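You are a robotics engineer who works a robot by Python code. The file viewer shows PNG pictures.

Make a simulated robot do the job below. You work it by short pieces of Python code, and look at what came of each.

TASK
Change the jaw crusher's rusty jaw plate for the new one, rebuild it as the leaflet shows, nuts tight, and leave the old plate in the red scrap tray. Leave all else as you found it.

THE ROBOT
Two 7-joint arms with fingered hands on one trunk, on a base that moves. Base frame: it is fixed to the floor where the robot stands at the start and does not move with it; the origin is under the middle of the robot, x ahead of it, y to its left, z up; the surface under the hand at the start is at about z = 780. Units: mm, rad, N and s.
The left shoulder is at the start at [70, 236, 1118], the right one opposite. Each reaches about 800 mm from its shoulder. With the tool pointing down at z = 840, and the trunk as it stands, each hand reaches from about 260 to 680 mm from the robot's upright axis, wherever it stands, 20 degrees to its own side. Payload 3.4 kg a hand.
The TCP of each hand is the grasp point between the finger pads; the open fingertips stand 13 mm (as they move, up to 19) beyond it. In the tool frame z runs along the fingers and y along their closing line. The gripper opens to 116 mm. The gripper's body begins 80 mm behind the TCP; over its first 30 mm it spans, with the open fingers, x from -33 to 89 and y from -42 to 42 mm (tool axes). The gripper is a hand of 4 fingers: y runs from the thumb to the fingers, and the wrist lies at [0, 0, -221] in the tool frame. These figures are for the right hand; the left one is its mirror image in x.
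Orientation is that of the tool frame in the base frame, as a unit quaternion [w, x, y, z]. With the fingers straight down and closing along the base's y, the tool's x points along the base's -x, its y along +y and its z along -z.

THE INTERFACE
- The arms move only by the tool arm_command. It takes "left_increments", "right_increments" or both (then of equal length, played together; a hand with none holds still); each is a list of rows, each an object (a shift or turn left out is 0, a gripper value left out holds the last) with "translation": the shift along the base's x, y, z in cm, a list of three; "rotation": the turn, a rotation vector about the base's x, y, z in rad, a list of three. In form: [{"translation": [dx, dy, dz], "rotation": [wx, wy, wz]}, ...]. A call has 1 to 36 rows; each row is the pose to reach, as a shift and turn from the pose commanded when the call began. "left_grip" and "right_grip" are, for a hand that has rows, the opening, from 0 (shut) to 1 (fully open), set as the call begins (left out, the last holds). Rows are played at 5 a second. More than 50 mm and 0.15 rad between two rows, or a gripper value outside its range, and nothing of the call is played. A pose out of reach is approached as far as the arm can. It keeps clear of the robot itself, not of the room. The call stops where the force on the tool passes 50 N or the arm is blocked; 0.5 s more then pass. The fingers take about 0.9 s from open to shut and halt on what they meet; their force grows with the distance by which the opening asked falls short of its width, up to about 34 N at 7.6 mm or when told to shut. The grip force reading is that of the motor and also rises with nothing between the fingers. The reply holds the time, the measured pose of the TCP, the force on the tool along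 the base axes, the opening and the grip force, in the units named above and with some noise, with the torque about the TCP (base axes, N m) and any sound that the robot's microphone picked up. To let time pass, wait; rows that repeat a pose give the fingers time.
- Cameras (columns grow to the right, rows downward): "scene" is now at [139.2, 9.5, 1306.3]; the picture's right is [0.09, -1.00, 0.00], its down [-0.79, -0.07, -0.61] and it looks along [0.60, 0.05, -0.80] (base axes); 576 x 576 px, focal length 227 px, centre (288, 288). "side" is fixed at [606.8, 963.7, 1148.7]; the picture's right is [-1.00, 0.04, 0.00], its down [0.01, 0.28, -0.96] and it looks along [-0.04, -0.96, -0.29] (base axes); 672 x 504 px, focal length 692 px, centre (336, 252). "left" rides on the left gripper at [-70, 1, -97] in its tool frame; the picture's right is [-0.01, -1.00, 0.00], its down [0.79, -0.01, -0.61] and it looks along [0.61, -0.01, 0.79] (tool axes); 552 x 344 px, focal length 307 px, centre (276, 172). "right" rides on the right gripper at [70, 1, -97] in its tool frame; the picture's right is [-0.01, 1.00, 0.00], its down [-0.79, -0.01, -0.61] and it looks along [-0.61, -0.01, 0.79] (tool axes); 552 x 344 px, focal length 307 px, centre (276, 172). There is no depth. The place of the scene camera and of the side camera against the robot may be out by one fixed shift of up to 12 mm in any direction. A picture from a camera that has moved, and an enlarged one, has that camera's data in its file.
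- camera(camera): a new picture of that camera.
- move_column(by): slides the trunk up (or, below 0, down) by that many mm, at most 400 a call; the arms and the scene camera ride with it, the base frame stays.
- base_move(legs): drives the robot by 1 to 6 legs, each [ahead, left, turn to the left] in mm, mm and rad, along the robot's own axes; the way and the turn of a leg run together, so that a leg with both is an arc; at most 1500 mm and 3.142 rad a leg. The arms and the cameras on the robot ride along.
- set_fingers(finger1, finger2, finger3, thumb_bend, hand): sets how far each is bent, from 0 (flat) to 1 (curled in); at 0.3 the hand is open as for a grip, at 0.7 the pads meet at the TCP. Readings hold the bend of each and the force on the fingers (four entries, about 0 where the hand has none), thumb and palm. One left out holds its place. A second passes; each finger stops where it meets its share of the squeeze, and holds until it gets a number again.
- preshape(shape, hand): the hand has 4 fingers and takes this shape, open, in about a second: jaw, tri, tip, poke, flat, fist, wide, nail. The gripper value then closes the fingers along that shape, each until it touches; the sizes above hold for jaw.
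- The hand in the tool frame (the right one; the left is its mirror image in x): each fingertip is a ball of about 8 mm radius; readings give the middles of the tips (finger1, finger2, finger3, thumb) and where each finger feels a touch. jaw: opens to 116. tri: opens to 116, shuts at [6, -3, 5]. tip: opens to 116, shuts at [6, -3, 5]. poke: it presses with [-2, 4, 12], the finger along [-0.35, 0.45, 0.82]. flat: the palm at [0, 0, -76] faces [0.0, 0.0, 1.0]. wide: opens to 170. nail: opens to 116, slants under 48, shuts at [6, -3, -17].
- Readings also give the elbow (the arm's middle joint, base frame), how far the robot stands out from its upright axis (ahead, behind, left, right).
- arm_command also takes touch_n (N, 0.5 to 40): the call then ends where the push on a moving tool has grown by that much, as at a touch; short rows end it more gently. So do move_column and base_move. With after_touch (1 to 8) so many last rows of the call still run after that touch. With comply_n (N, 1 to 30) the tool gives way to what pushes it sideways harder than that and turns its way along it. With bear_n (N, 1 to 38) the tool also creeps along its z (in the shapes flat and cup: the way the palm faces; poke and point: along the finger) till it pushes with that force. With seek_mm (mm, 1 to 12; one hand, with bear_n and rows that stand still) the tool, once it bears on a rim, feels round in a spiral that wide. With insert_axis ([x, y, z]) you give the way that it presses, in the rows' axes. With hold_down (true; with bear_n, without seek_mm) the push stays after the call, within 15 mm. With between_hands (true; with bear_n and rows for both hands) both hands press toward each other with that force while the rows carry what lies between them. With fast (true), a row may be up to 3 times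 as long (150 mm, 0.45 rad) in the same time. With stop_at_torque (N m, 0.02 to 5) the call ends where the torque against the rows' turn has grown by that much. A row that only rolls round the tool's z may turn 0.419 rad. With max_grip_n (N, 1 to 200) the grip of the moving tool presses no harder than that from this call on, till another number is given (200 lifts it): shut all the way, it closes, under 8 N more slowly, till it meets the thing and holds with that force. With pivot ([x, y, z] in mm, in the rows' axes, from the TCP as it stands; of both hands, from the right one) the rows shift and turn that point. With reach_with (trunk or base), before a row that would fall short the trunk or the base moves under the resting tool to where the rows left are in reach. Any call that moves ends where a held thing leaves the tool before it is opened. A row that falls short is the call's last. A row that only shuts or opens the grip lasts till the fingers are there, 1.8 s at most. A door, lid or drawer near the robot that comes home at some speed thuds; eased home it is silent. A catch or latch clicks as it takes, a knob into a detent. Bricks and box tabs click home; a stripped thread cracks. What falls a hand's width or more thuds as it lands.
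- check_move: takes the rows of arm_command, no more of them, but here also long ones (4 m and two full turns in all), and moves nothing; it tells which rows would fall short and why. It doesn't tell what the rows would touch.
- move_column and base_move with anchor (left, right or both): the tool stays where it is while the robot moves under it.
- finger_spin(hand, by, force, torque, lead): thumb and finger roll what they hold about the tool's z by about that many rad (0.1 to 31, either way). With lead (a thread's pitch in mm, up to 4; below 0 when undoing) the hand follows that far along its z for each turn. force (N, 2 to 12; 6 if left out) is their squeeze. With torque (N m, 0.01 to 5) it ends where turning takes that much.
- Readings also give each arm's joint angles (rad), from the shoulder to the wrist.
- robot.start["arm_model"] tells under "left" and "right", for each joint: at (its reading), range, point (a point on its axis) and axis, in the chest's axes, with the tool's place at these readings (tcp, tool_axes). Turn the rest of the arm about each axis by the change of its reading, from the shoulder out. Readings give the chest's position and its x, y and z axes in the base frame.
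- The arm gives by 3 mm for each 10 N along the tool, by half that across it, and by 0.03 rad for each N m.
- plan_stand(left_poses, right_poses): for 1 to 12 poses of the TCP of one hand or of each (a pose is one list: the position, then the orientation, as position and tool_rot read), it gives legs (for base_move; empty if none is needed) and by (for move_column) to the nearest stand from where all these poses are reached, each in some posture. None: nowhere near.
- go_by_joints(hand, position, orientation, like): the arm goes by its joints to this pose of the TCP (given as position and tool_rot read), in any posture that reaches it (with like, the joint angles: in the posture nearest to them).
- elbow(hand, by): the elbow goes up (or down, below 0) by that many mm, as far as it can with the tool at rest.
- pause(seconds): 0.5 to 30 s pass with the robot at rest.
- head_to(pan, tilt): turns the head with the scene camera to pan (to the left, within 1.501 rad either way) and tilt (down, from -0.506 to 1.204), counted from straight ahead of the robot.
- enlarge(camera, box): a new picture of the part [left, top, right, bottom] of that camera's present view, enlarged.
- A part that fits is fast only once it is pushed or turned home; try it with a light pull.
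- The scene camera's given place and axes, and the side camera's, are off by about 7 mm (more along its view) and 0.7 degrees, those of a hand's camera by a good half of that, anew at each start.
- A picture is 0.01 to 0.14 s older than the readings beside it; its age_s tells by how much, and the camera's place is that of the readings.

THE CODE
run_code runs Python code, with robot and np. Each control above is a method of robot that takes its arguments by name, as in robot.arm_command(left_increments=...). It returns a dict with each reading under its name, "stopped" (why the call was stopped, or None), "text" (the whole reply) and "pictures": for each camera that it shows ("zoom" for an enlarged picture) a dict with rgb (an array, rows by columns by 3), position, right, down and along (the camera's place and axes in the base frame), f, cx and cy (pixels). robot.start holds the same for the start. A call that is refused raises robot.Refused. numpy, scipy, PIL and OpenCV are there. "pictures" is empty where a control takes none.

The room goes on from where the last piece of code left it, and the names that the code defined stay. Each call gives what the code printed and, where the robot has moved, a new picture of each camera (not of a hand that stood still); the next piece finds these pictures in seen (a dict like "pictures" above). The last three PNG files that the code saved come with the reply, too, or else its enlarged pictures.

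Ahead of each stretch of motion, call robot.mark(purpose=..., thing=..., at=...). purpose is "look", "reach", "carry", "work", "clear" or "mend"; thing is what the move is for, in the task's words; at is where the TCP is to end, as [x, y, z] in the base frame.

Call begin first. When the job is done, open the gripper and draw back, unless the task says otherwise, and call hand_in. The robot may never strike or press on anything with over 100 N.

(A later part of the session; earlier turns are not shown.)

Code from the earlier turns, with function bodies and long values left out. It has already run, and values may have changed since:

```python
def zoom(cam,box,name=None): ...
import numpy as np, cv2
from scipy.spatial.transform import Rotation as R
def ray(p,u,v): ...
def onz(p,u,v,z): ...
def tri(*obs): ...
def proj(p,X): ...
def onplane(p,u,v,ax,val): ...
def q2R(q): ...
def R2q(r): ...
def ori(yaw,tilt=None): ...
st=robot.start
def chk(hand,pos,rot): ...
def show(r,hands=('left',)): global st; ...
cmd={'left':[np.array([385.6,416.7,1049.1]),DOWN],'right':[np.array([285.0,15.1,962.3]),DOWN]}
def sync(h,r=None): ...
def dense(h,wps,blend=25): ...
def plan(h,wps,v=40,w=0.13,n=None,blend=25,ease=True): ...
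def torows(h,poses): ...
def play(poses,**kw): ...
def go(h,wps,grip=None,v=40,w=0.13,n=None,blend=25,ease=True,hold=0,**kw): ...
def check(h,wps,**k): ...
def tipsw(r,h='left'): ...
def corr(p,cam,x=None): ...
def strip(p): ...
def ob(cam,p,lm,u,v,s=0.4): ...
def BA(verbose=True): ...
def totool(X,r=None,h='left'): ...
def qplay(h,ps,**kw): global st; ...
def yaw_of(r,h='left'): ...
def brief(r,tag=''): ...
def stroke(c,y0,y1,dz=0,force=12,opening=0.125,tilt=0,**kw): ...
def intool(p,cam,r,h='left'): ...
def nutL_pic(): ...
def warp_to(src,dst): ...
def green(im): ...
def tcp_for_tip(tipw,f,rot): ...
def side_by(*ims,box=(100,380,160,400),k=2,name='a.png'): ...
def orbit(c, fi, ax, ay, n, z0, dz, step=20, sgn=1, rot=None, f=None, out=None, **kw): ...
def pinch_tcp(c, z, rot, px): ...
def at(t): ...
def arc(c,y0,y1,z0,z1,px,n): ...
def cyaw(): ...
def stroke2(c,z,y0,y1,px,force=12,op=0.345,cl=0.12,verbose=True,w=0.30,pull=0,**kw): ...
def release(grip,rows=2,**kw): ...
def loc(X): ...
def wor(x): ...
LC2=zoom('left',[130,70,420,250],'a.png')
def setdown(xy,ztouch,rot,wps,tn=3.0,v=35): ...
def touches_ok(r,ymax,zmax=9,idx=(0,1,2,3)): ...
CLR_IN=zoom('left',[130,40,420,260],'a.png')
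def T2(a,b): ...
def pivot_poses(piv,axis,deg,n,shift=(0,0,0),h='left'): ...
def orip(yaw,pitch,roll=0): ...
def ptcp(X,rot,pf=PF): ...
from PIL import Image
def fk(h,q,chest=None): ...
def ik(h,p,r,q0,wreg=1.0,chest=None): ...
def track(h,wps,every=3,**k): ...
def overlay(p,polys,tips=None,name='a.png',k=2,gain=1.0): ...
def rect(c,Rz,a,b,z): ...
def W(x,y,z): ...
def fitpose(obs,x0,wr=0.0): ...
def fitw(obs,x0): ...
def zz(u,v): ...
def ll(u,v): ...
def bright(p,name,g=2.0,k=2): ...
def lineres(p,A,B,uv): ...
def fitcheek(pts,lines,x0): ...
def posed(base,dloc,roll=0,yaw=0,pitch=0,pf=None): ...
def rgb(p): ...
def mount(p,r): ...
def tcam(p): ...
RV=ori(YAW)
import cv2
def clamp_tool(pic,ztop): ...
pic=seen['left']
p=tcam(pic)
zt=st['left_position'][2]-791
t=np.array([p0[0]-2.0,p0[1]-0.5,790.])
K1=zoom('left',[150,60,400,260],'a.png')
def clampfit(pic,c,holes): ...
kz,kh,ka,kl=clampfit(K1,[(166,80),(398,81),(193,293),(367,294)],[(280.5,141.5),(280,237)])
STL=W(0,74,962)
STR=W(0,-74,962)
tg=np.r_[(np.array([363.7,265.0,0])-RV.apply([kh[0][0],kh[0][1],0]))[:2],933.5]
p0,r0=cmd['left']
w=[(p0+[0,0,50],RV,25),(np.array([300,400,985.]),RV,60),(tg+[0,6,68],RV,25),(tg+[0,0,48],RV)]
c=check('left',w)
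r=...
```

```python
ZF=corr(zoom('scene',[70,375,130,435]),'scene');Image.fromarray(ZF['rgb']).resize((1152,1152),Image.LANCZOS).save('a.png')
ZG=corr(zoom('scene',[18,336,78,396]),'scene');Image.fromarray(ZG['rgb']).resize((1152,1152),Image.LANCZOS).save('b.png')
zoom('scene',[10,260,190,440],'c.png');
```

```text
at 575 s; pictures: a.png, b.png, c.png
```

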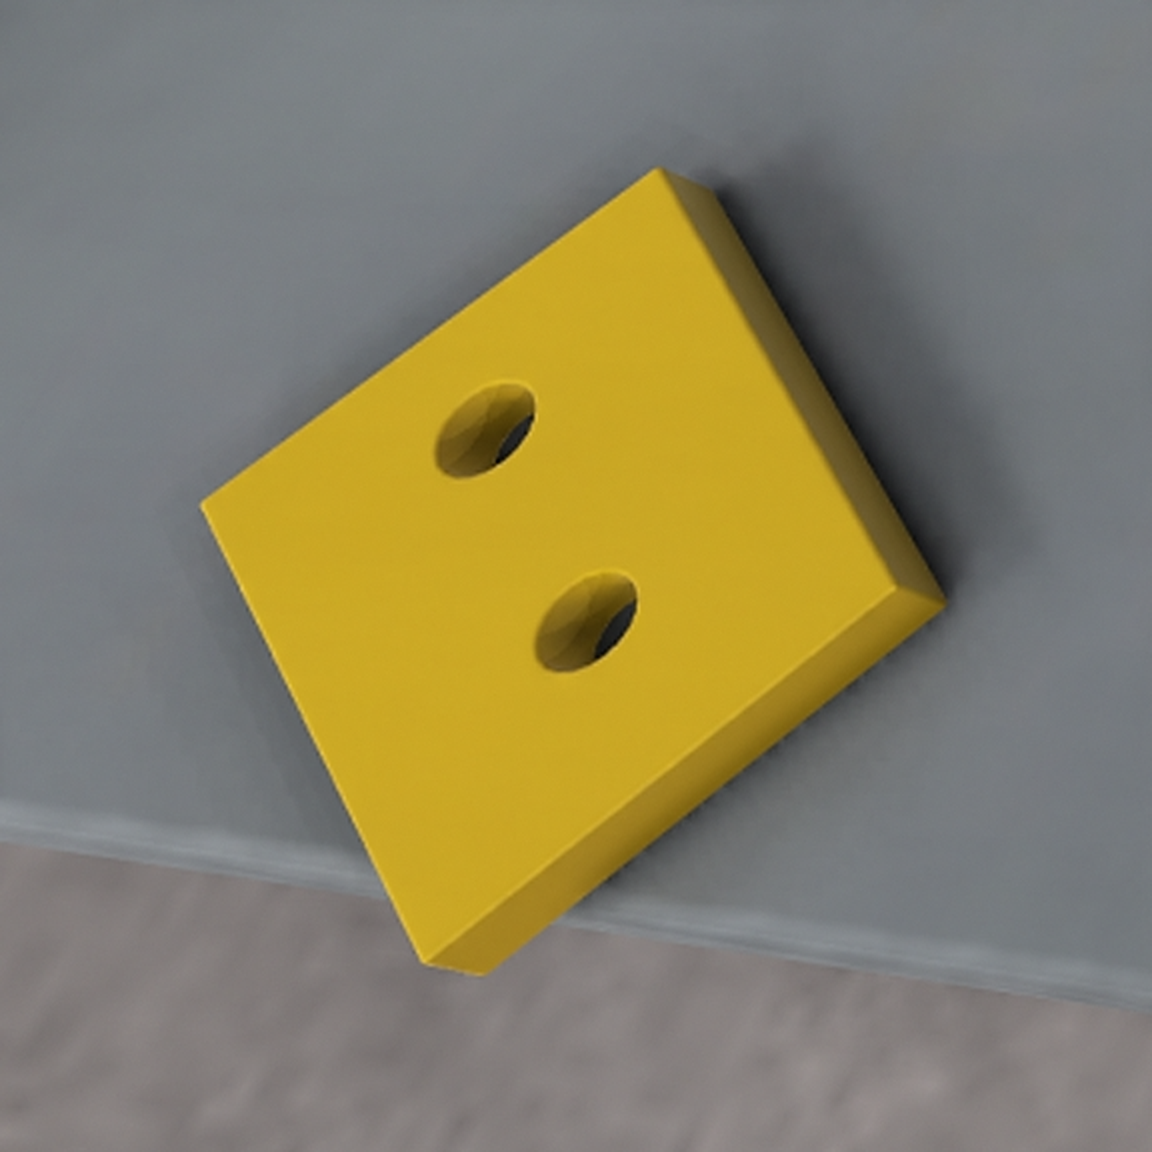

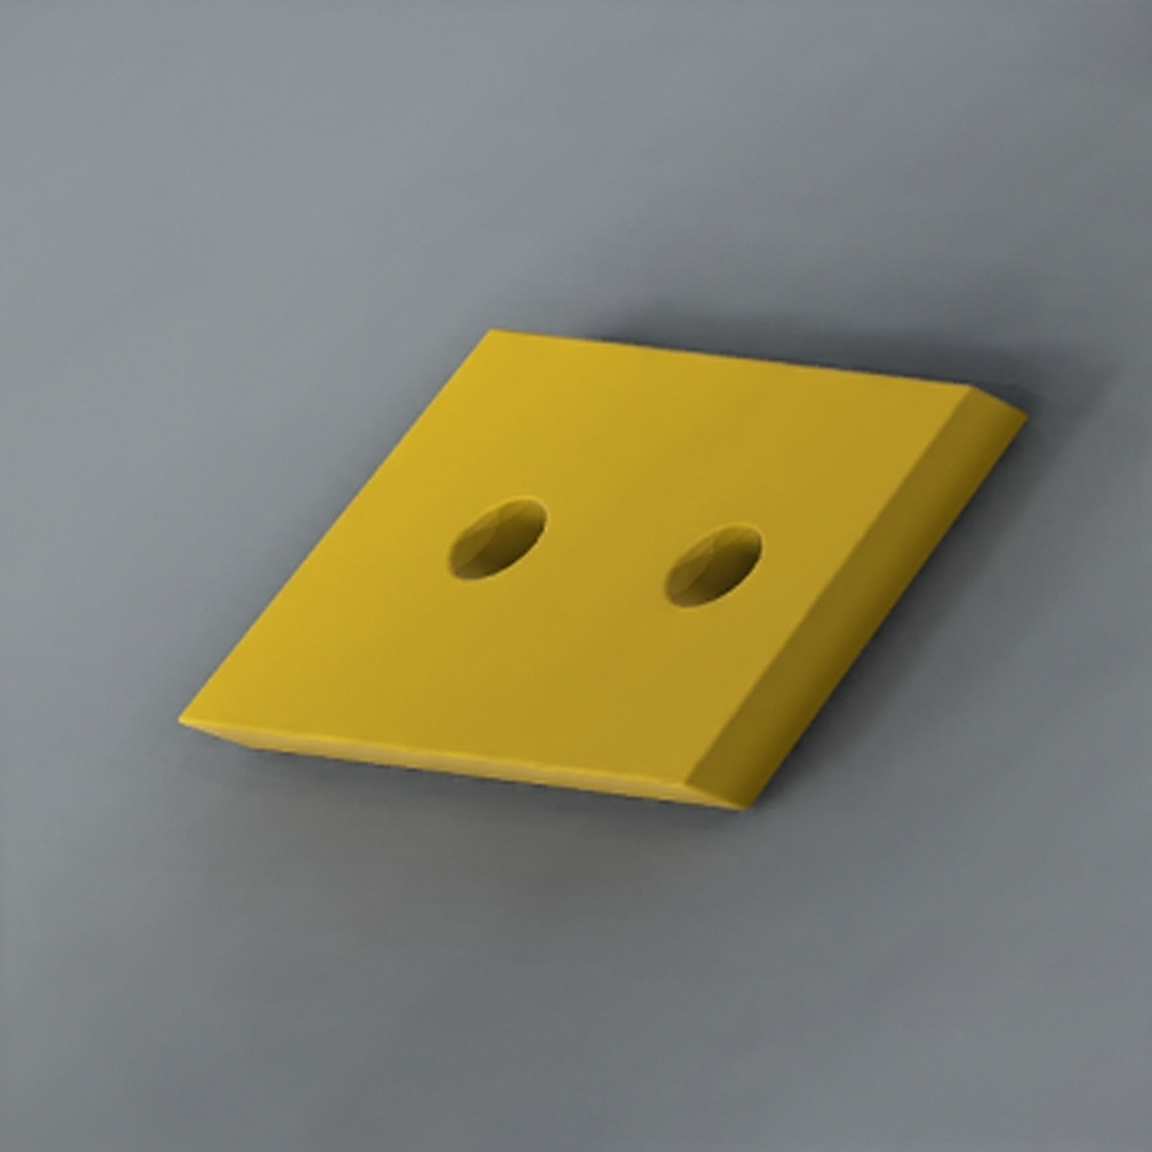

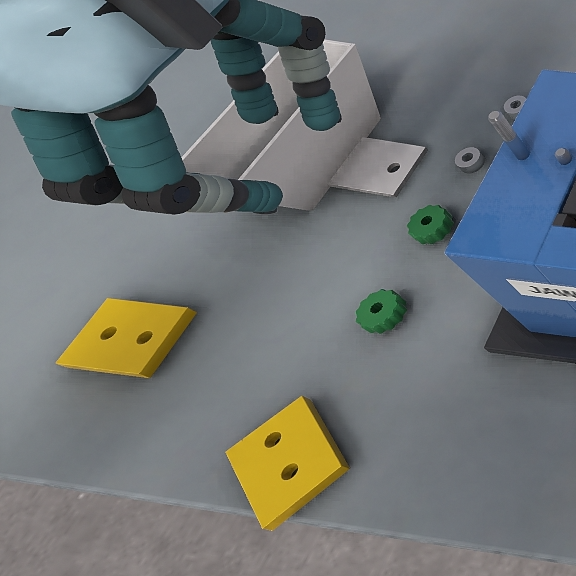

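```python
cs=[onz(ZF,*zz(*uv),791) for uv in((659,168),(201,505),(424,962),(896,588))];print(np.array(cs))
print([np.linalg.norm(cs[i]-cs[(i+1)%4]) for i in range(4)])
hA=onz(ZF,*zz(486,429),791);hB=onz(ZF,*zz(586,621),791);print(hA,hB,np.linalg.norm(hA-hB))
FC=np.mean(cs,axis=0);ax=(cs[2]+cs[3]-cs[0]-cs[1]);ax/=np.linalg.norm(ax);print(FC,np.degrees(np.arctan2(ax[1],ax[0])),(hA-FC)@ax,(hB-FC)@ax)
print('edge',[onz(ZF,*zz(*uv),781) for uv in((0,812),(1150,985))],[onz(ZF,*zz(*uv),781) for uv in((0,845),(1150,1017))])
def rectify(p,c,z,ang,size=(90,70),s=10):
    Rz=R.from_rotvec([0,0,np.radians(ang)])
    xs,ys=np.meshgrid(np.arange(size[0]*s)/s-size[0]/2,size[1]/2-np.arange(size[1]*s)/s)
    P=Rz.apply(np.c_[xs.ravel(),ys.ravel(),0*xs.ravel()])+[c[0],c[1],z]
    d=P-p['position'];zz_=d@p['along'];u=p['cx']+p['f']*(d@p['right'])/zz_;v=p['cy']+p['f']*(d@p['down'])/zz_
    return cv2.remap(p['rgb'],u.reshape(xs.shape).astype('float32'),v.reshape(xs.shape).astype('float32'),cv2.INTER_CUBIC)
cg=[onz(ZG,*zz(*uv),791) for uv in((490,330),(179,719),(686,786),(970,385))];GC=np.mean(cg,axis=0);ag=cg[0]+cg[1]-cg[2]-cg[3];print(GC,np.degrees(np.arctan2(ag[1],ag[0])))
a=np.vstack([rectify(ZF,FC,791,np.degrees(np.arctan2(ax[1],ax[0])),(80,56)),rectify(ZG,GC,791,np.degrees(np.arctan2(ag[1],ag[0])),(80,56))]);Image.fromarray(a).save('a.png')
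Image.fromarray(K1['rgb'][90:290,200:360]).resize((800,1000),Image.LANCZOS).save('b.png')
```

```text
[[239.5 423.3 791. ]
 [202.3 453.  791. ]
 [163.4 403.  791. ]
 [200.5 373.4 791. ]]
[np.float64(47.62438785006071), np.float64(63.278206353519074), np.float64(47.413312822681455), np.float64(63.4042211062925)]
[212.  426.6 791. ] [194.8 404.7 791. ] 27.86390496744825
[201.4 413.2 791. ] -127.94373814988374 -17.11170145183307 10.752102783934188
edge [array([173.5, 463.9, 781. ]), array([168. , 333.9, 781. ])] [array([170.6, 461.8, 781. ]), array([165.3, 332.4, 781. ])]
[269.3 574.9 791. ] 88.03015231991628
at 575 s; pictures: a.png, b.png
```

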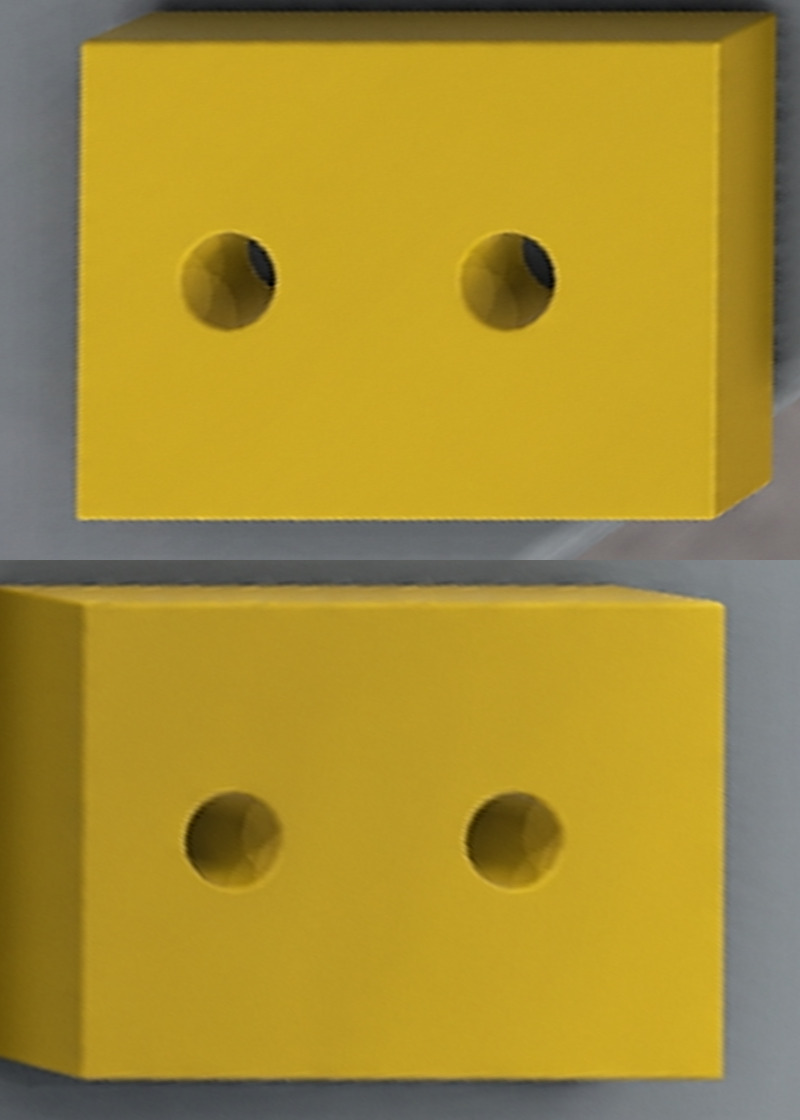

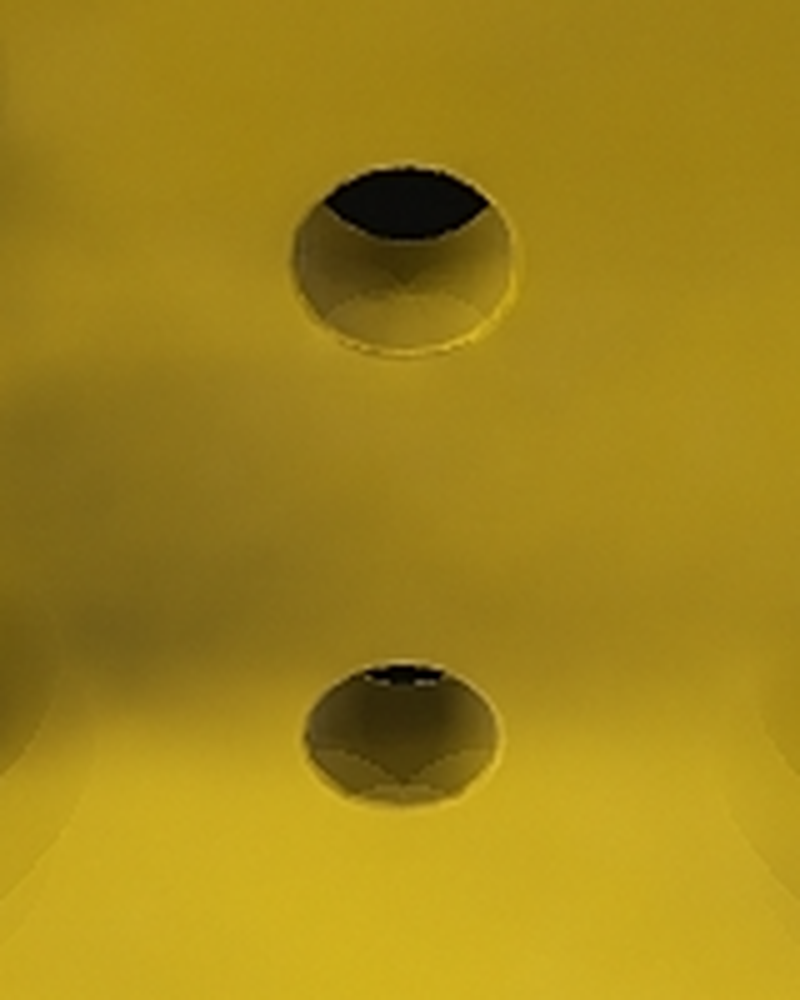

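```python
RF=ori(52.1);gF=np.r_[(FC-2.5*ax)[:2],793.]
w=[(np.array([250,410,930.]),ori(68),50),(gF+[2,0,75],ori(54),25),(gF+[0,0,22],RF)]
c=check('left',w+[(gF,RF)]);print(c)
if 'every row' in c:
    robot.mark(purpose='mend',thing='left clamp',at=[float(x) for x in gF])
    r=go('left',w,v=36,grip=0.49);print(r['left_joint angles'],cmd['left'][0])
    K3=zoom('left',[150,40,400,240],'a.png')
```

```text
left hand would fall short: row 6 (row 6: joint 4 at its end (1 is at the shoulder); short by 36.0 mm and 0.105 rad; another posture of the arm reaches the last pose; with reach_with the robot looks for a place from which the rows are in reach)
left fingertips at the last pose, as now bent (base frame): [[196.0, 445.0, 788.0], [172.0, 415.0, 788.0], [212.0, 385.0, 788.0], [235.0, 415.0, 788.0]]
at 575 s; pictures: scene, side
```

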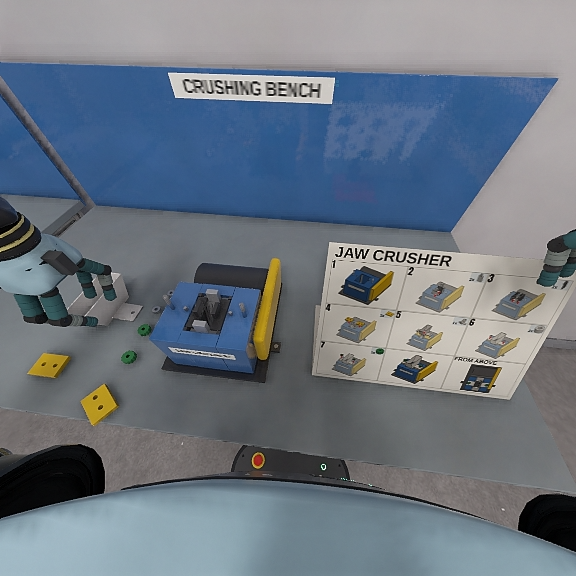

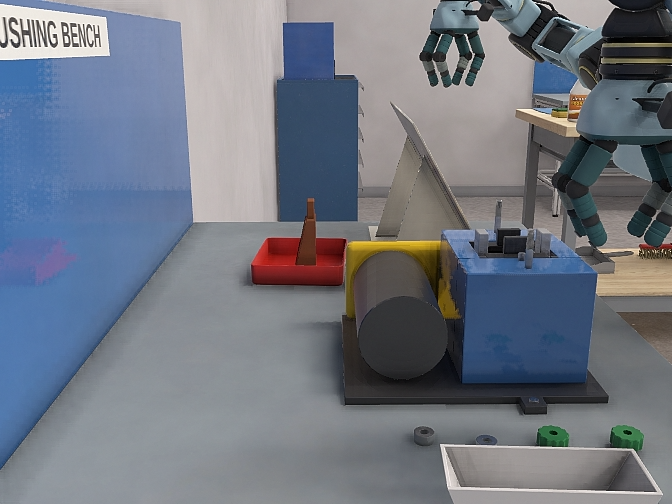

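```python
q0=np.array(st['left_joint angles']);print(q0,st['chest position'])
for dz in(0,30,50,70,100):
    ch=np.array(st['chest position'])+[0,0,dz];q=q0.copy();out=[]
    for p,rr in[((290,400,930),ori(75)),((260,412,860),ori(62)),((225,415,830),ori(54)),(gF+[0,0,20],RF),(gF,RF)]:
        q,e,er,pts=ik('left',np.array(p,float),rr,q,wreg=0.5,chest=ch);out.append((round(e,1),np.round(q,2).tolist()))
    print(dz,[o[0] for o in out],out[-2][1],out[-1][1],pts[3])
    q,e,er,pts=ik('left',np.array([269,570,793.]),RV,q,wreg=0.5,chest=ch);print('   clampR',round(e,1),np.round(q,2).tolist())
    q,e,er,pts=ik('left',np.array([431,533,832.]),ori(-6),q,wreg=0.5,chest=ch);print('   hopper',round(e,1),np.round(q,2).tolist())
    q,e,er,pts=ik('left',np.array([492,376,793.]),RV,q,wreg=0.5,chest=ch);print('   spacer',round(e,1),np.round(q,2).tolist())
    q,e,er,pts=ik('left',np.array([360,128,933.]),RV,q,wreg=0.5,chest=ch);print('   studR',round(e,1),np.round(q,2).tolist())
```

```text
[-0.6  1.4  1.   2.3 -1.4  1.9  0.6] [0.8, 2.2, 1121.8]
0 [np.float64(0.0), np.float64(0.0), np.float64(0.0), np.float64(0.0), np.float64(0.0)] [-1.13, 0.69, 0.95, 2.49, -2.03, 1.65, -0.53] [-1.13, 0.69, 0.87, 2.46, -2.09, 1.59, -0.54] [-101.5  428.3 1021.9]
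   clampR 0.0 [-0.85, 0.97, 0.87, 1.8, -1.96, 1.59, -0.27]
   hopper 0.0 [-1.13, 1.75, 0.84, 1.43, -1.45, 1.29, -1.68]
   spacer 0.0 [-1.13, 2.24, 0.57, 1.52, -1.2, 0.97, 0.32]
   studR 0.0 [-0.71, 2.55, 0.81, 2.2, -1.07, 1.06, 1.16]
30 [np.float64(0.0), np.float64(0.0), np.float64(0.0), np.float64(0.0), np.float64(0.0)] [-1.13, 0.69, 0.84, 2.44, -2.12, 1.56, -0.54] [-1.13, 0.7, 0.77, 2.41, -2.16, 1.51, -0.54] [ -99.6  428.7 1049.5]
   clampR 0.0 [-0.8, 0.95, 0.77, 1.76, -2.0, 1.53, -0.29]
   hopper 0.0 [-1.13, 1.8, 0.71, 1.4, -1.39, 1.17, -1.7]
   spacer 0.0 [-1.13, 2.39, 0.37, 1.47, -1.0, 0.79, 0.24]
   studR 0.0 [-0.81, 2.55, 0.81, 2.21, -1.18, 1.03, 1.22]
50 [np.float64(0.0), np.float64(0.0), np.float64(0.0), np.float64(0.0), np.float64(0.0)] [-1.13, 0.7, 0.77, 2.41, -2.16, 1.5, -0.54] [-1.12, 0.71, 0.7, 2.36, -2.21, 1.45, -0.53] [ -96.8  430.1 1067.7]
   clampR 0.0 [-0.76, 0.94, 0.7, 1.72, -2.03, 1.49, -0.3]
   hopper 0.0 [0.25, 1.0, -0.05, 1.37, -2.16, 1.68, -1.82]
   spacer 0.0 [0.41, 0.42, -0.0, 1.44, -2.74, 1.85, -0.1]
   studR 0.0 [0.88, 0.68, -0.93, 2.21, -1.92, 1.99, 1.24]
70 [np.float64(0.0), np.float64(0.0), np.float64(0.0), np.float64(0.0), np.float64(0.0)] [-1.13, 0.72, 0.7, 2.36, -2.2, 1.44, -0.53] [-1.11, 0.74, 0.63, 2.32, -2.24, 1.39, -0.52] [ -92.7  433.1 1086.7]
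   clampR 0.0 [-0.73, 0.94, 0.64, 1.68, -2.05, 1.44, -0.3]
   hopper 0.0 [0.25, 0.98, -0.07, 1.34, -2.17, 1.63, -1.83]
   spacer 0.0 [0.39, 0.41, -0.01, 1.39, -2.75, 1.8, -0.1]
   studR 0.0 [0.79, 0.66, -0.91, 2.2, -2.02, 1.99, 1.2]
100 [np.float64(0.0), np.float64(0.0), np.float64(0.0), np.float64(0.0), np.float64(0.0)] [-1.13, 0.78, 0.6, 2.29, -2.25, 1.34, -0.5] [-1.1, 0.79, 0.53, 2.24, -2.28, 1.29, -0.5] [ -82.9  440.9 1117.1]
   clampR 0.0 [-0.69, 0.94, 0.53, 1.61, -2.06, 1.36, -0.31]
   hopper 0.0 [0.25, 0.95, -0.12, 1.28, -2.19, 1.56, -1.85]
   spacer 0.0 [0.38, 0.41, -0.03, 1.32, -2.75, 1.71, -0.11]
   studR 0.0 [0.64, 0.62, -0.86, 2.18, -2.16, 1.99, 1.12]
at 575 s; pictures: none, as the robot has not moved
```

```python
w=[(np.array([292,405,925.]),ori(75),40),(np.array([255,418,845.]),ori(60),30),(gF+[4,1,19],RF)]
c=check('left',w+[(gF,RF)],v=25);print(c)
if 'every row' in c:
    robot.mark(purpose='mend',thing='left clamp',at=[float(x) for x in gF])
    r=go('left',w,v=32,grip=0.49);print(r['left_joint angles'],r['left_elbow'],cmd['left'][0])
    K3=zoom('left',[150,40,400,240],'a.png')
```

```text
every row is in reach
left fingertips at the last pose, as now bent (base frame): [[196.0, 445.0, 788.0], [172.0, 415.0, 788.0], [212.0, 385.0, 788.0], [235.0, 415.0, 788.0]]
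t 577.2 stopped: None
left pos [207.7, 416.5, 811.8] rot(deg) [ 0.4 -0.1 52.1] F [0.2, 0.6, 1.3] T [-0.02, 0.02, -0.02] gap 55.7 ff 0.0 [0.0, 0.1, 0.1, 0.0, 0.0, 0.0]
   tips [[-18.5, 36.1, 3.1], [19.0, 36.0, 3.3], [18.7, -36.3, 4.0], [-19.1, -36.4, 3.9]]
   > left joints allow a turn about the tool's z of: [2.443, -3.665]
[-1.026, 0.648, 0.906, 2.48, -2.079, 1.723, -0.571] [-95.8, 418.3, 995.3] [207.  416.1 812. ]
at 577 s; pictures: scene, left, side, a.png
```

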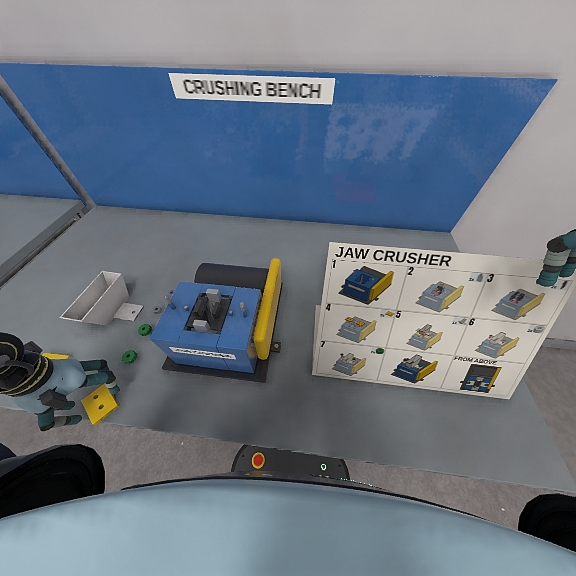

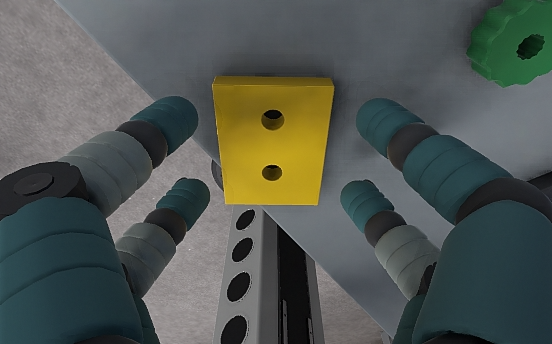

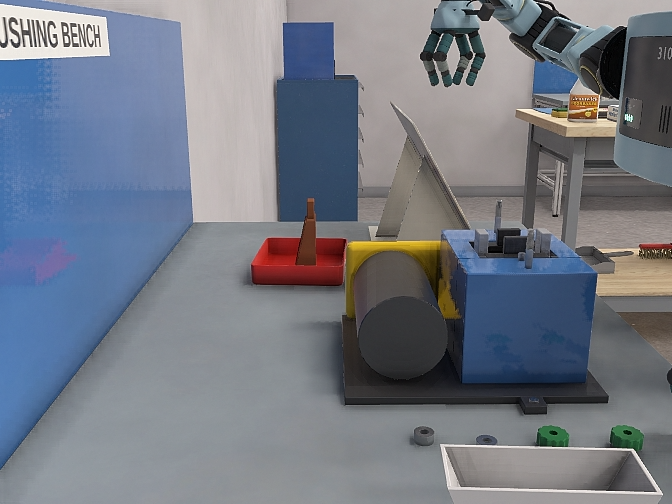

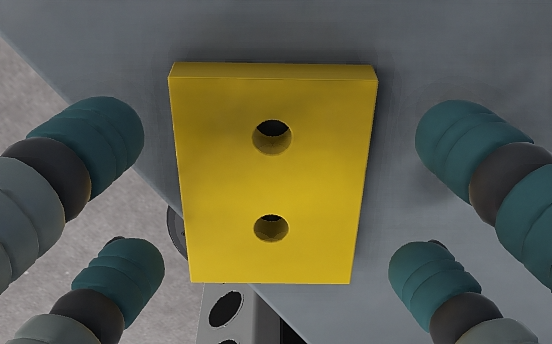

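```python
z3,h3,a3,l3=clampfit(K3,[(167.5,78),(378.5,81),(191,283),(351,284)],[(271.5,137),(271,228)]);print(z3,h3,a3,l3)
def face(pic,c4,s=8):
    dst=np.float32([[0,0],[47*s,0],[0,63*s],[47*s,63*s]])
    H=cv2.getPerspectiveTransform(np.float32(c4),dst)
    return cv2.warpPerspective(pic['rgb'].astype('float32'),H,(47*s,63*s),flags=cv2.INTER_CUBIC)
def hp(a,s1=4,s2=28,g=2500):
    y=np.log(a[...,0]+a[...,1]+1);m=np.ones_like(y)
    for cy in (14.4,42.4): cv2.circle(m,(int(23.5*8),int(cy*8)),52,0,-1)
    m[:10]=0;m[-10:]=0;m[:,:10]=0;m[:,-10:]=0
    b=lambda s:cv2.GaussianBlur(y*m,(0,0),s)/(cv2.GaussianBlur(m,(0,0),s)+1e-6)
    return np.clip(128+g*(b(s1)-b(s2))*m,0,255).astype('uint8')
ks=[zoom('left',[150,40,400,240]) for i in range(6)]
K3m=dict(K3);K3m['rgb']=np.mean([k['rgb'] for k in ks],axis=0)
fs=[face(K1,[(166,80),(398,81),(193,293),(367,294)]),face(pic,[(215.5,78),(333,79),(227,196),(318,197)]),face(LC2,[(150,62),(418,65),(178,303),(375,304)]),face(K3m,[(167.5,78),(378.5,81),(191,283),(351,284)])]
Image.fromarray(np.hstack([hp(f) for f in fs])).save('a.png')
Image.fromarray(np.clip(np.hstack(fs),0,255).astype('uint8')).save('b.png')
```

```text
14.899999999999928 [array([-14.1,   2.6,  14.9]), array([11.8,  2.6, 14.9])] 0.046909238290173565 58.88483269200687
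code165:8: RuntimeWarning: invalid value encountered in log
  y=np.log(a[...,0]+a[...,1]+1);m=np.ones_like(y)
code165:12: RuntimeWarning: invalid value encountered in cast
  return np.clip(128+g*(b(s1)-b(s2))*m,0,255).astype('uint8')
at 577 s; pictures: a.png, b.png
```

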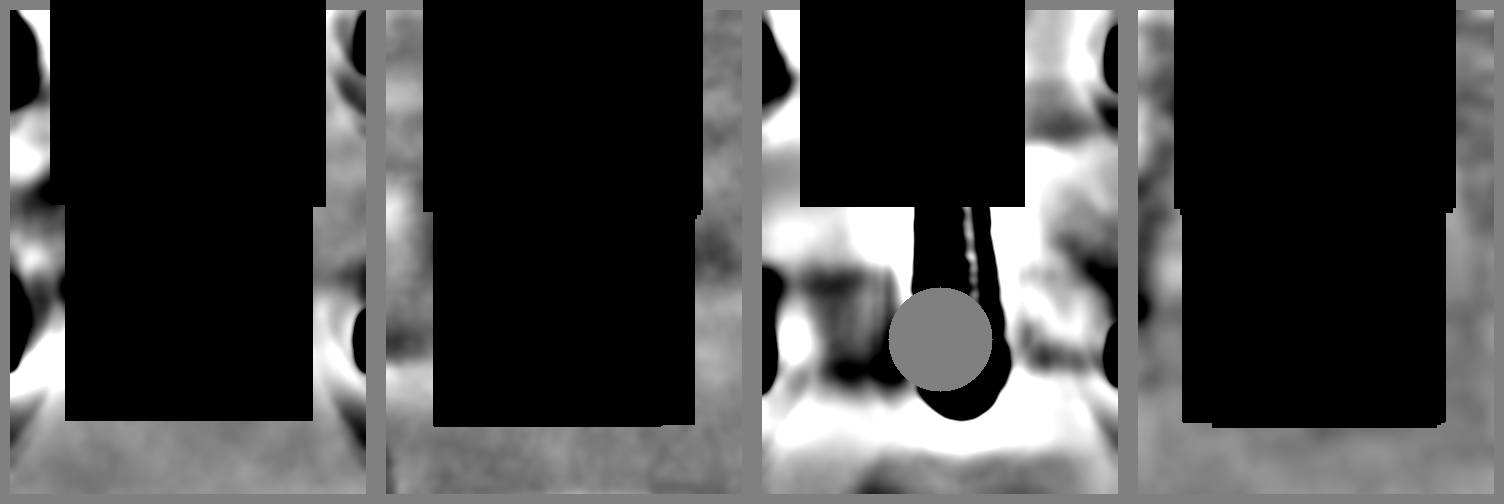

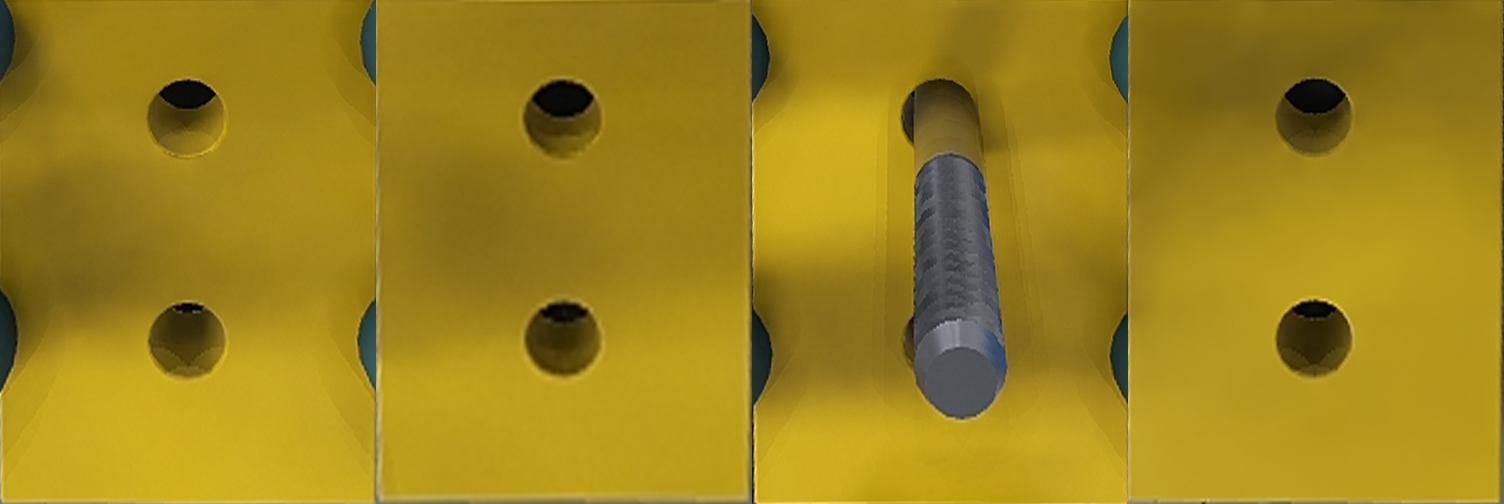

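```python
def clampfit(pic,c,holes):
    p=tcam(pic)
    f=lambda z:(np.linalg.norm(onz(p,*c[0],z)-onz(p,*c[1],z))+np.linalg.norm(onz(p,*c[2],z)-onz(p,*c[3],z)))/2
    z=min(np.arange(-5,45,.1),key=lambda z:abs(f(z)-47));P=[onz(p,*u,z) for u in c]
    d=(P[2]+P[3]-P[0]-P[1])/2
    return round(z,1),[onz(p,*h,z) for h in holes],round(np.degrees(np.arctan2(d[1],d[0])),1),round(np.linalg.norm(d),1)
z3,h3,a3,l3=clampfit(K3,[(167.5,78),(378.5,81),(191,283),(351,284)],[(271.5,137),(271,228)]);print(z3,h3,a3,l3)
Image.fromarray(np.hstack([hp(np.clip(f,0,255),3,14,5000) for f in fs])).save('a.png')
```

```text
21.5 [array([-10.6,   2.6,  21.5]), array([17. ,  2.6, 21.5])] 0.0 62.5
at 577 s; pictures: a.png
```

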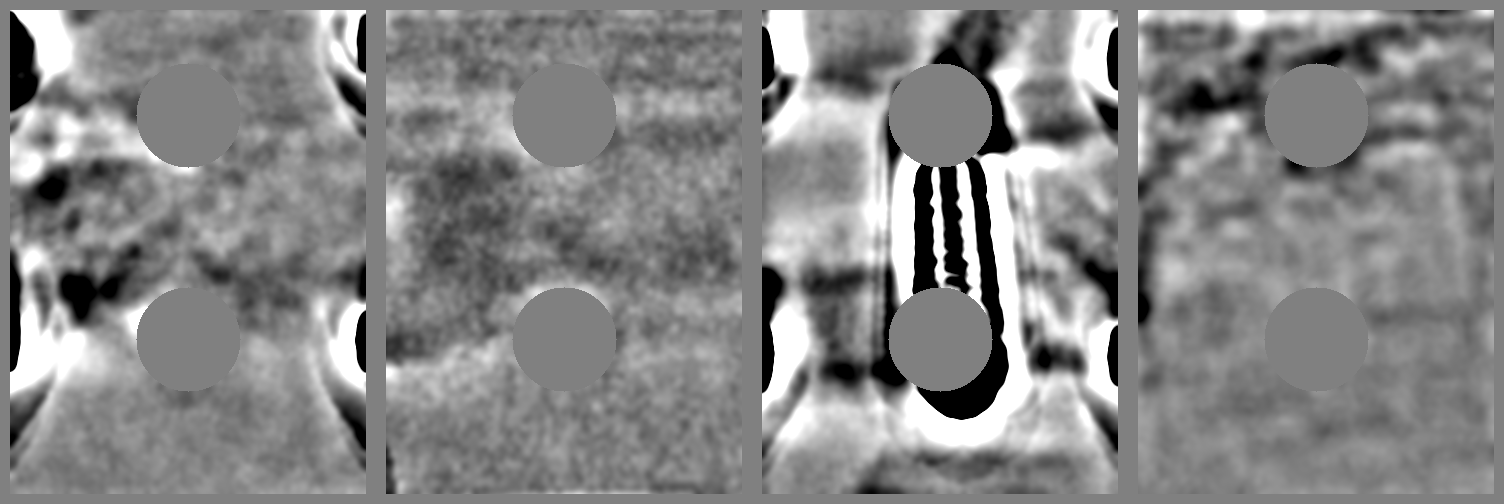

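```python
p0,r0=cmd['left'];t=p0+r0.apply([3.5,2.3,0]);t[2]=795.0
r=go('left',[(t+[0,0,9],r0,3),(t,r0)],v=6)
def still(n,**kw):
    p0,r0=cmd['left'];r=play({'left':[(p0.copy(),r0)]*n},**kw);return r
r=still(4,bear_n=4)
print(r.get('left_touch'))
```

```text
t 578.7 stopped: None
left pos [204.5, 415.0, 796.2] rot(deg) [ 0.1 -0.1 52.2] F [-0.3, 0.8, 0.8] T [-0.03, 0.0, -0.01] gap 55.7 ff 0.0 [0.1, 0.0, 0.0, 0.0, 0.0, 0.0]
   tips [[-18.5, 36.1, 3.1], [19.0, 36.0, 3.3], [18.7, -36.3, 4.0], [-19.1, -36.4, 3.9]]
   > left joints allow a turn about the tool's z of: [2.443, -3.84]
t 580.1 stopped: None
left pos [203.0, 414.4, 793.6] rot(deg) [ 0.  -0.4 52.2] F [-0.5, 2.3, 6.5] T [-0.18, -0.21, 0.04] gap 56.4 ff 0.0 [0.5, 0.0, 3.3, 0.1, 3.5, 0.0]
   tips [[-18.5, 36.1, 3.1], [19.0, 36.0, 3.3], [19.1, -36.0, 5.1], [-17.8, -35.6, 4.9]]
   > left_mean force: [0.28, 0.67, 2.41]
   > left_touch: [[-15.2, 40.5, 12.9], -, [20.2, -39.5, 12.5], [-19.1, -40.2, 13.5]]
   > right_mean force: [0.14, -0.07, -0.17]
   > left joints allow a turn about the tool's z of: [2.443, -3.84]
[[-15.2, 40.5, 12.9], None, [20.2, -39.5, 12.5], [-19.1, -40.2, 13.5]]
at 580 s; pictures: scene, left, side
```

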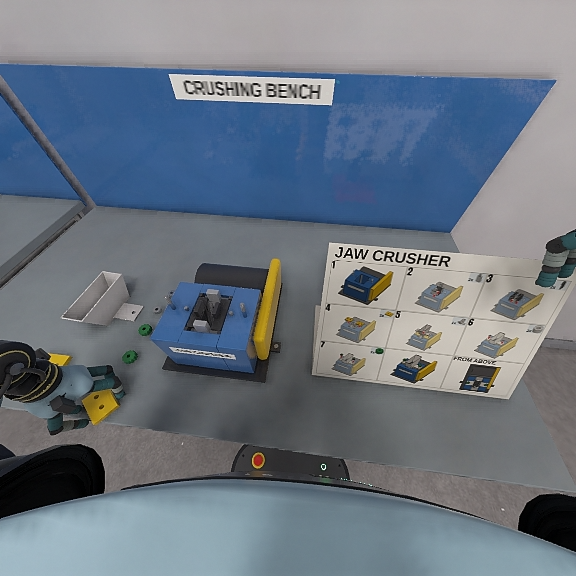

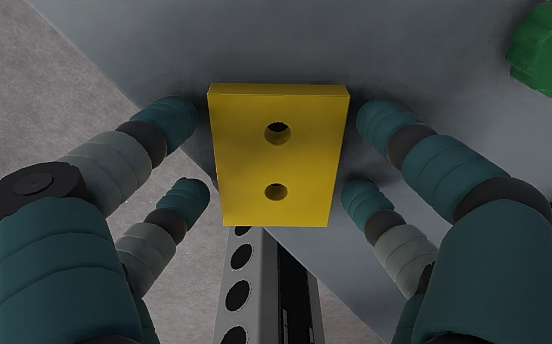

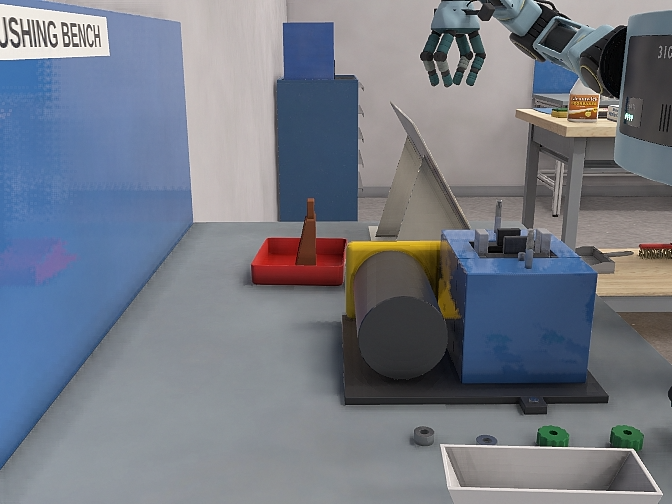

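```python
r=still(3,bear_n=4,left_grip=0.3,max_grip_n=14)
K1=zoom('left',[150,60,400,260],'a.png')
```

```text
t 581.1 stopped: None
left pos [204.1, 414.5, 793.2] rot(deg) [ 0.   0.  52.2] F [0.2, -1.4, 2.6] T [-0.06, -0.01, 0.01] gap 44.2 ff 13.9 [12.4, 11.2, 14.4, 0.0, 11.2, 0.1]
   tips [[-18.6, 28.9, 4.2], [18.7, 29.0, 4.2], [18.9, -30.5, 4.2], [-18.5, -29.5, 4.8]]
   > left_mean force: [0.11, -0.61, 3.14]
   > left_touch: [[-17.5, 24.9, 5.8], [19.0, 23.6, 4.1], [19.1, -25.9, 5.8], [-17.4, -24.1, 3.7]]
   > right_mean force: [-0.08, 0.14, -0.15]
   > left joints allow a turn about the tool's z of: [2.443, -3.84]
at 581 s; pictures: scene, left, side, a.png
```

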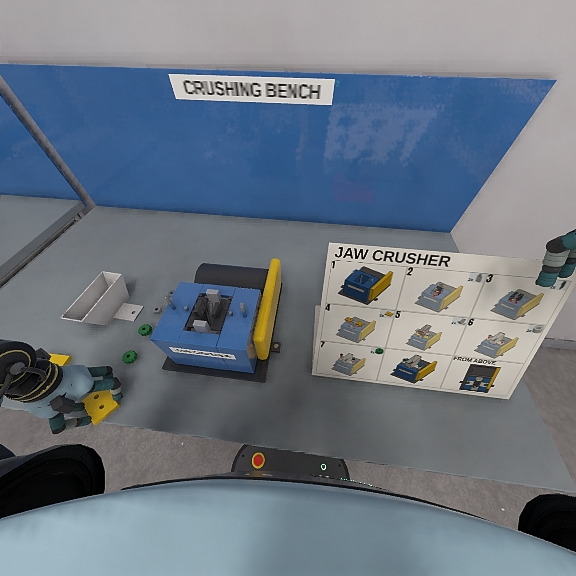

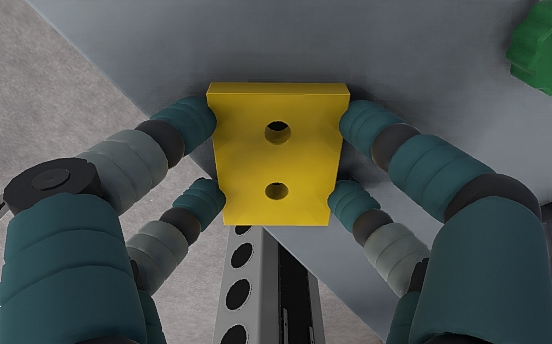

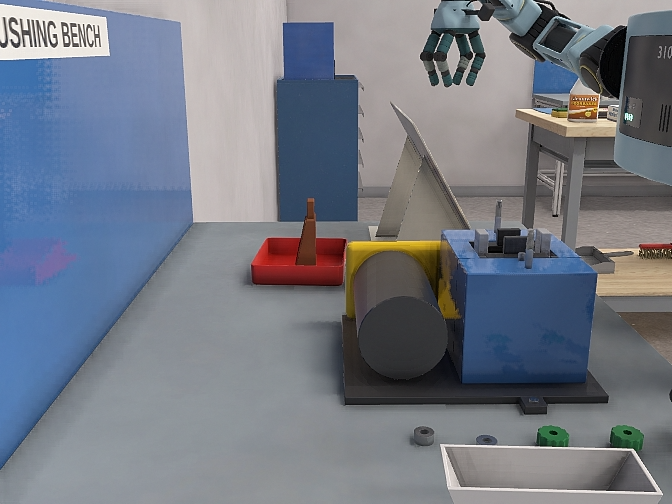

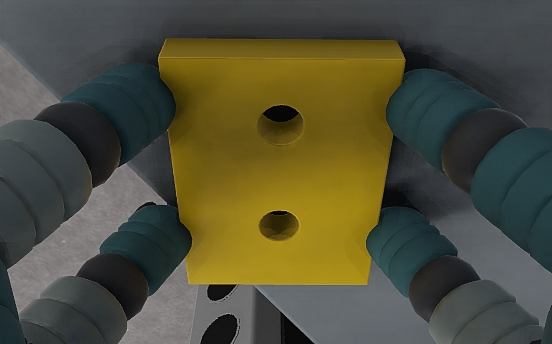

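```python
kz,kh,ka,kl=clampfit(K1,[(158.5,57),(406,59),(189,284),(369,285)],[(280.5,125),(278.5,226)]);print(kz,kh,ka,kl)
def edges(pic,u0=225,u1=335):
    a=pic['rgb'].astype(float);y=(a[...,0]+a[...,1])/2-a[...,2];pr=y[:,u0:u1]
    pr=np.c_[pr[:,:20],pr[:,-20:]].mean(1);on=np.where(pr>40)[0];i,j=on[0],on[-1]
    lo=pr[i+4];hi=pr[j-4]
    return round(i+4-np.clip(pr[i-4:i+4]/lo,0,1).sum(),2),round(j-3+np.clip(pr[j-3:j+5]/hi,0,1).sum(),2)
print(edges(K1))
if kz<4.2:
    p0,r0=cmd['left']
    r=go('left',[(p0+[2,1,12],r0,5),(p0+[28,4,26],r0)],v=10)
    K2=zoom('left',[150,60,400,260],'a.png');print(edges(K2))
```

```text
3.3 [array([-15.1,   0.8,   3.3]), array([12.6,  0.8,  3.3])] -0.3 62.7
(np.float64(39.58), np.float64(284.49))
t 583.0 stopped: None
left pos [232.0, 419.7, 818.4] rot(deg) [ 0.2  0.  52.1] F [0.0, 0.7, -1.9] T [0.02, -0.04, -0.02] gap 43.9 ff 14.0 [11.4, 11.8, 12.1, 0.0, 11.2, 0.1]
   tips [[-18.6, 28.9, 4.2], [18.7, 29.0, 4.2], [18.9, -30.5, 4.2], [-18.5, -29.5, 4.8]]
   > left_touch: [[-18.7, 24.5, 4.4], [19.0, 24.1, 4.9], [19.7, -23.4, 3.4], [-17.7, -24.8, 3.8]]
   > left joints allow a turn about the tool's z of: [2.443, -3.665]
(np.float64(39.34), np.float64(283.9))
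at 583 s; pictures: scene, left, side, a.png
```

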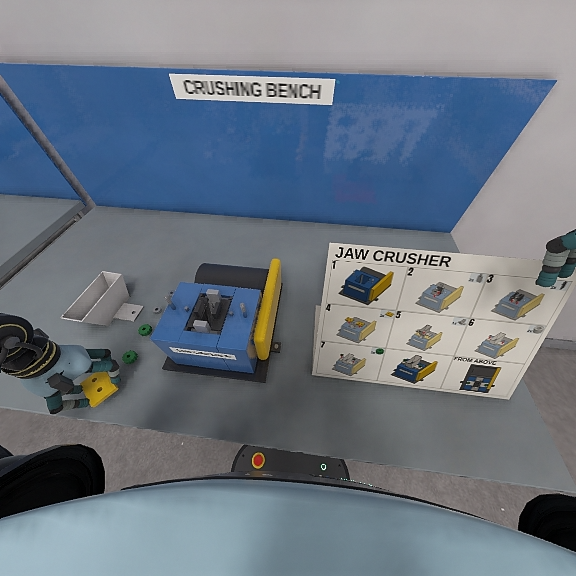

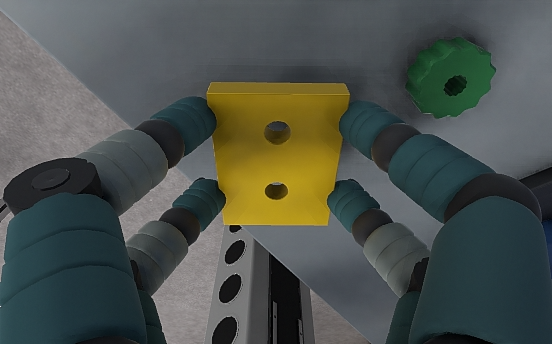

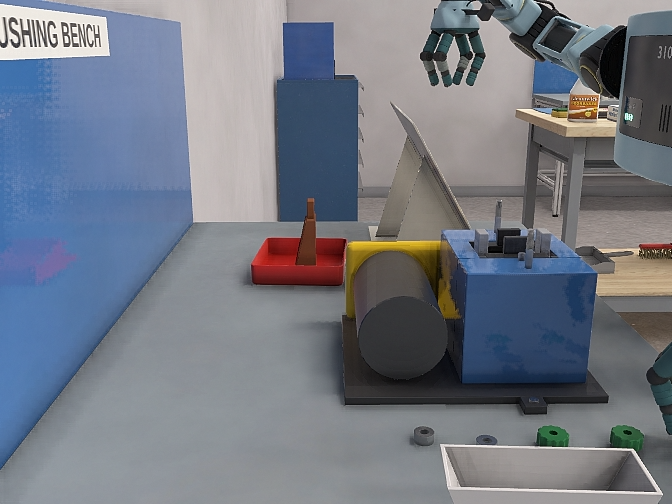

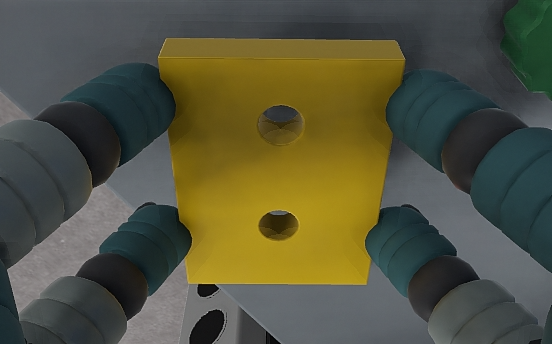

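```python
tg=np.r_[(np.array([363.7,265.2,0])-RV.apply([kh[0][0],kh[0][1],0]))[:2],933.5];print(tg)
robot.mark(purpose='carry',thing='left clamp',at=[float(x) for x in tg])
w=[(np.array([285,420,870.]),ori(62),35),(np.array([320,385,990.]),ori(78),50),(tg+[-3,20,62],RV,20),(tg+[0,0,48],RV)]
c=check('left',w,v=30);print(c)
if 'every row' in c: r=go('left',w,v=30)
K2=zoom('left',[150,60,400,260],'a.png');print(edges(K2))
zs1=corr(zoom('side',[480,190,600,280]),'side');zc1=corr(zoom('scene',[130,255,210,335]),'scene')
bright(zs1,'b.png',1.2);bright(zc1,'c.png',1.2)
```

```text
[363.8 250.  933.5]
every row is in reach
left fingertips at the last pose, as now bent (base frame): [[336.0, 271.0, 975.0], [334.0, 233.0, 975.0], [393.0, 230.0, 975.0], [394.0, 267.0, 975.0]]
t 586.2 stopped: None
left pos [363.8, 250.6, 979.0] rot(deg) [ 0.5 -0.4 87.4] F [-0.2, 0.4, -3.3] T [0.0, 0.02, -0.05] gap 43.9 ff 14.3 [11.2, 11.8, 12.0, 0.0, 11.0, 0.0]
   tips [[-18.6, 28.9, 4.2], [18.7, 29.0, 4.2], [18.9, -30.5, 4.2], [-18.1, -29.5, 4.3]]
   > left_touch: [[-18.6, 23.8, 3.8], [19.0, 24.4, 4.3], [18.9, -24.1, 3.8], [-18.2, -23.5, 3.8]]
   > left joints allow a turn about the tool's z of: [3.84, -2.094]
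(np.float64(39.19), np.float64(283.4))
at 586 s; pictures: scene, left, side, a.png, b.png, c.png
```

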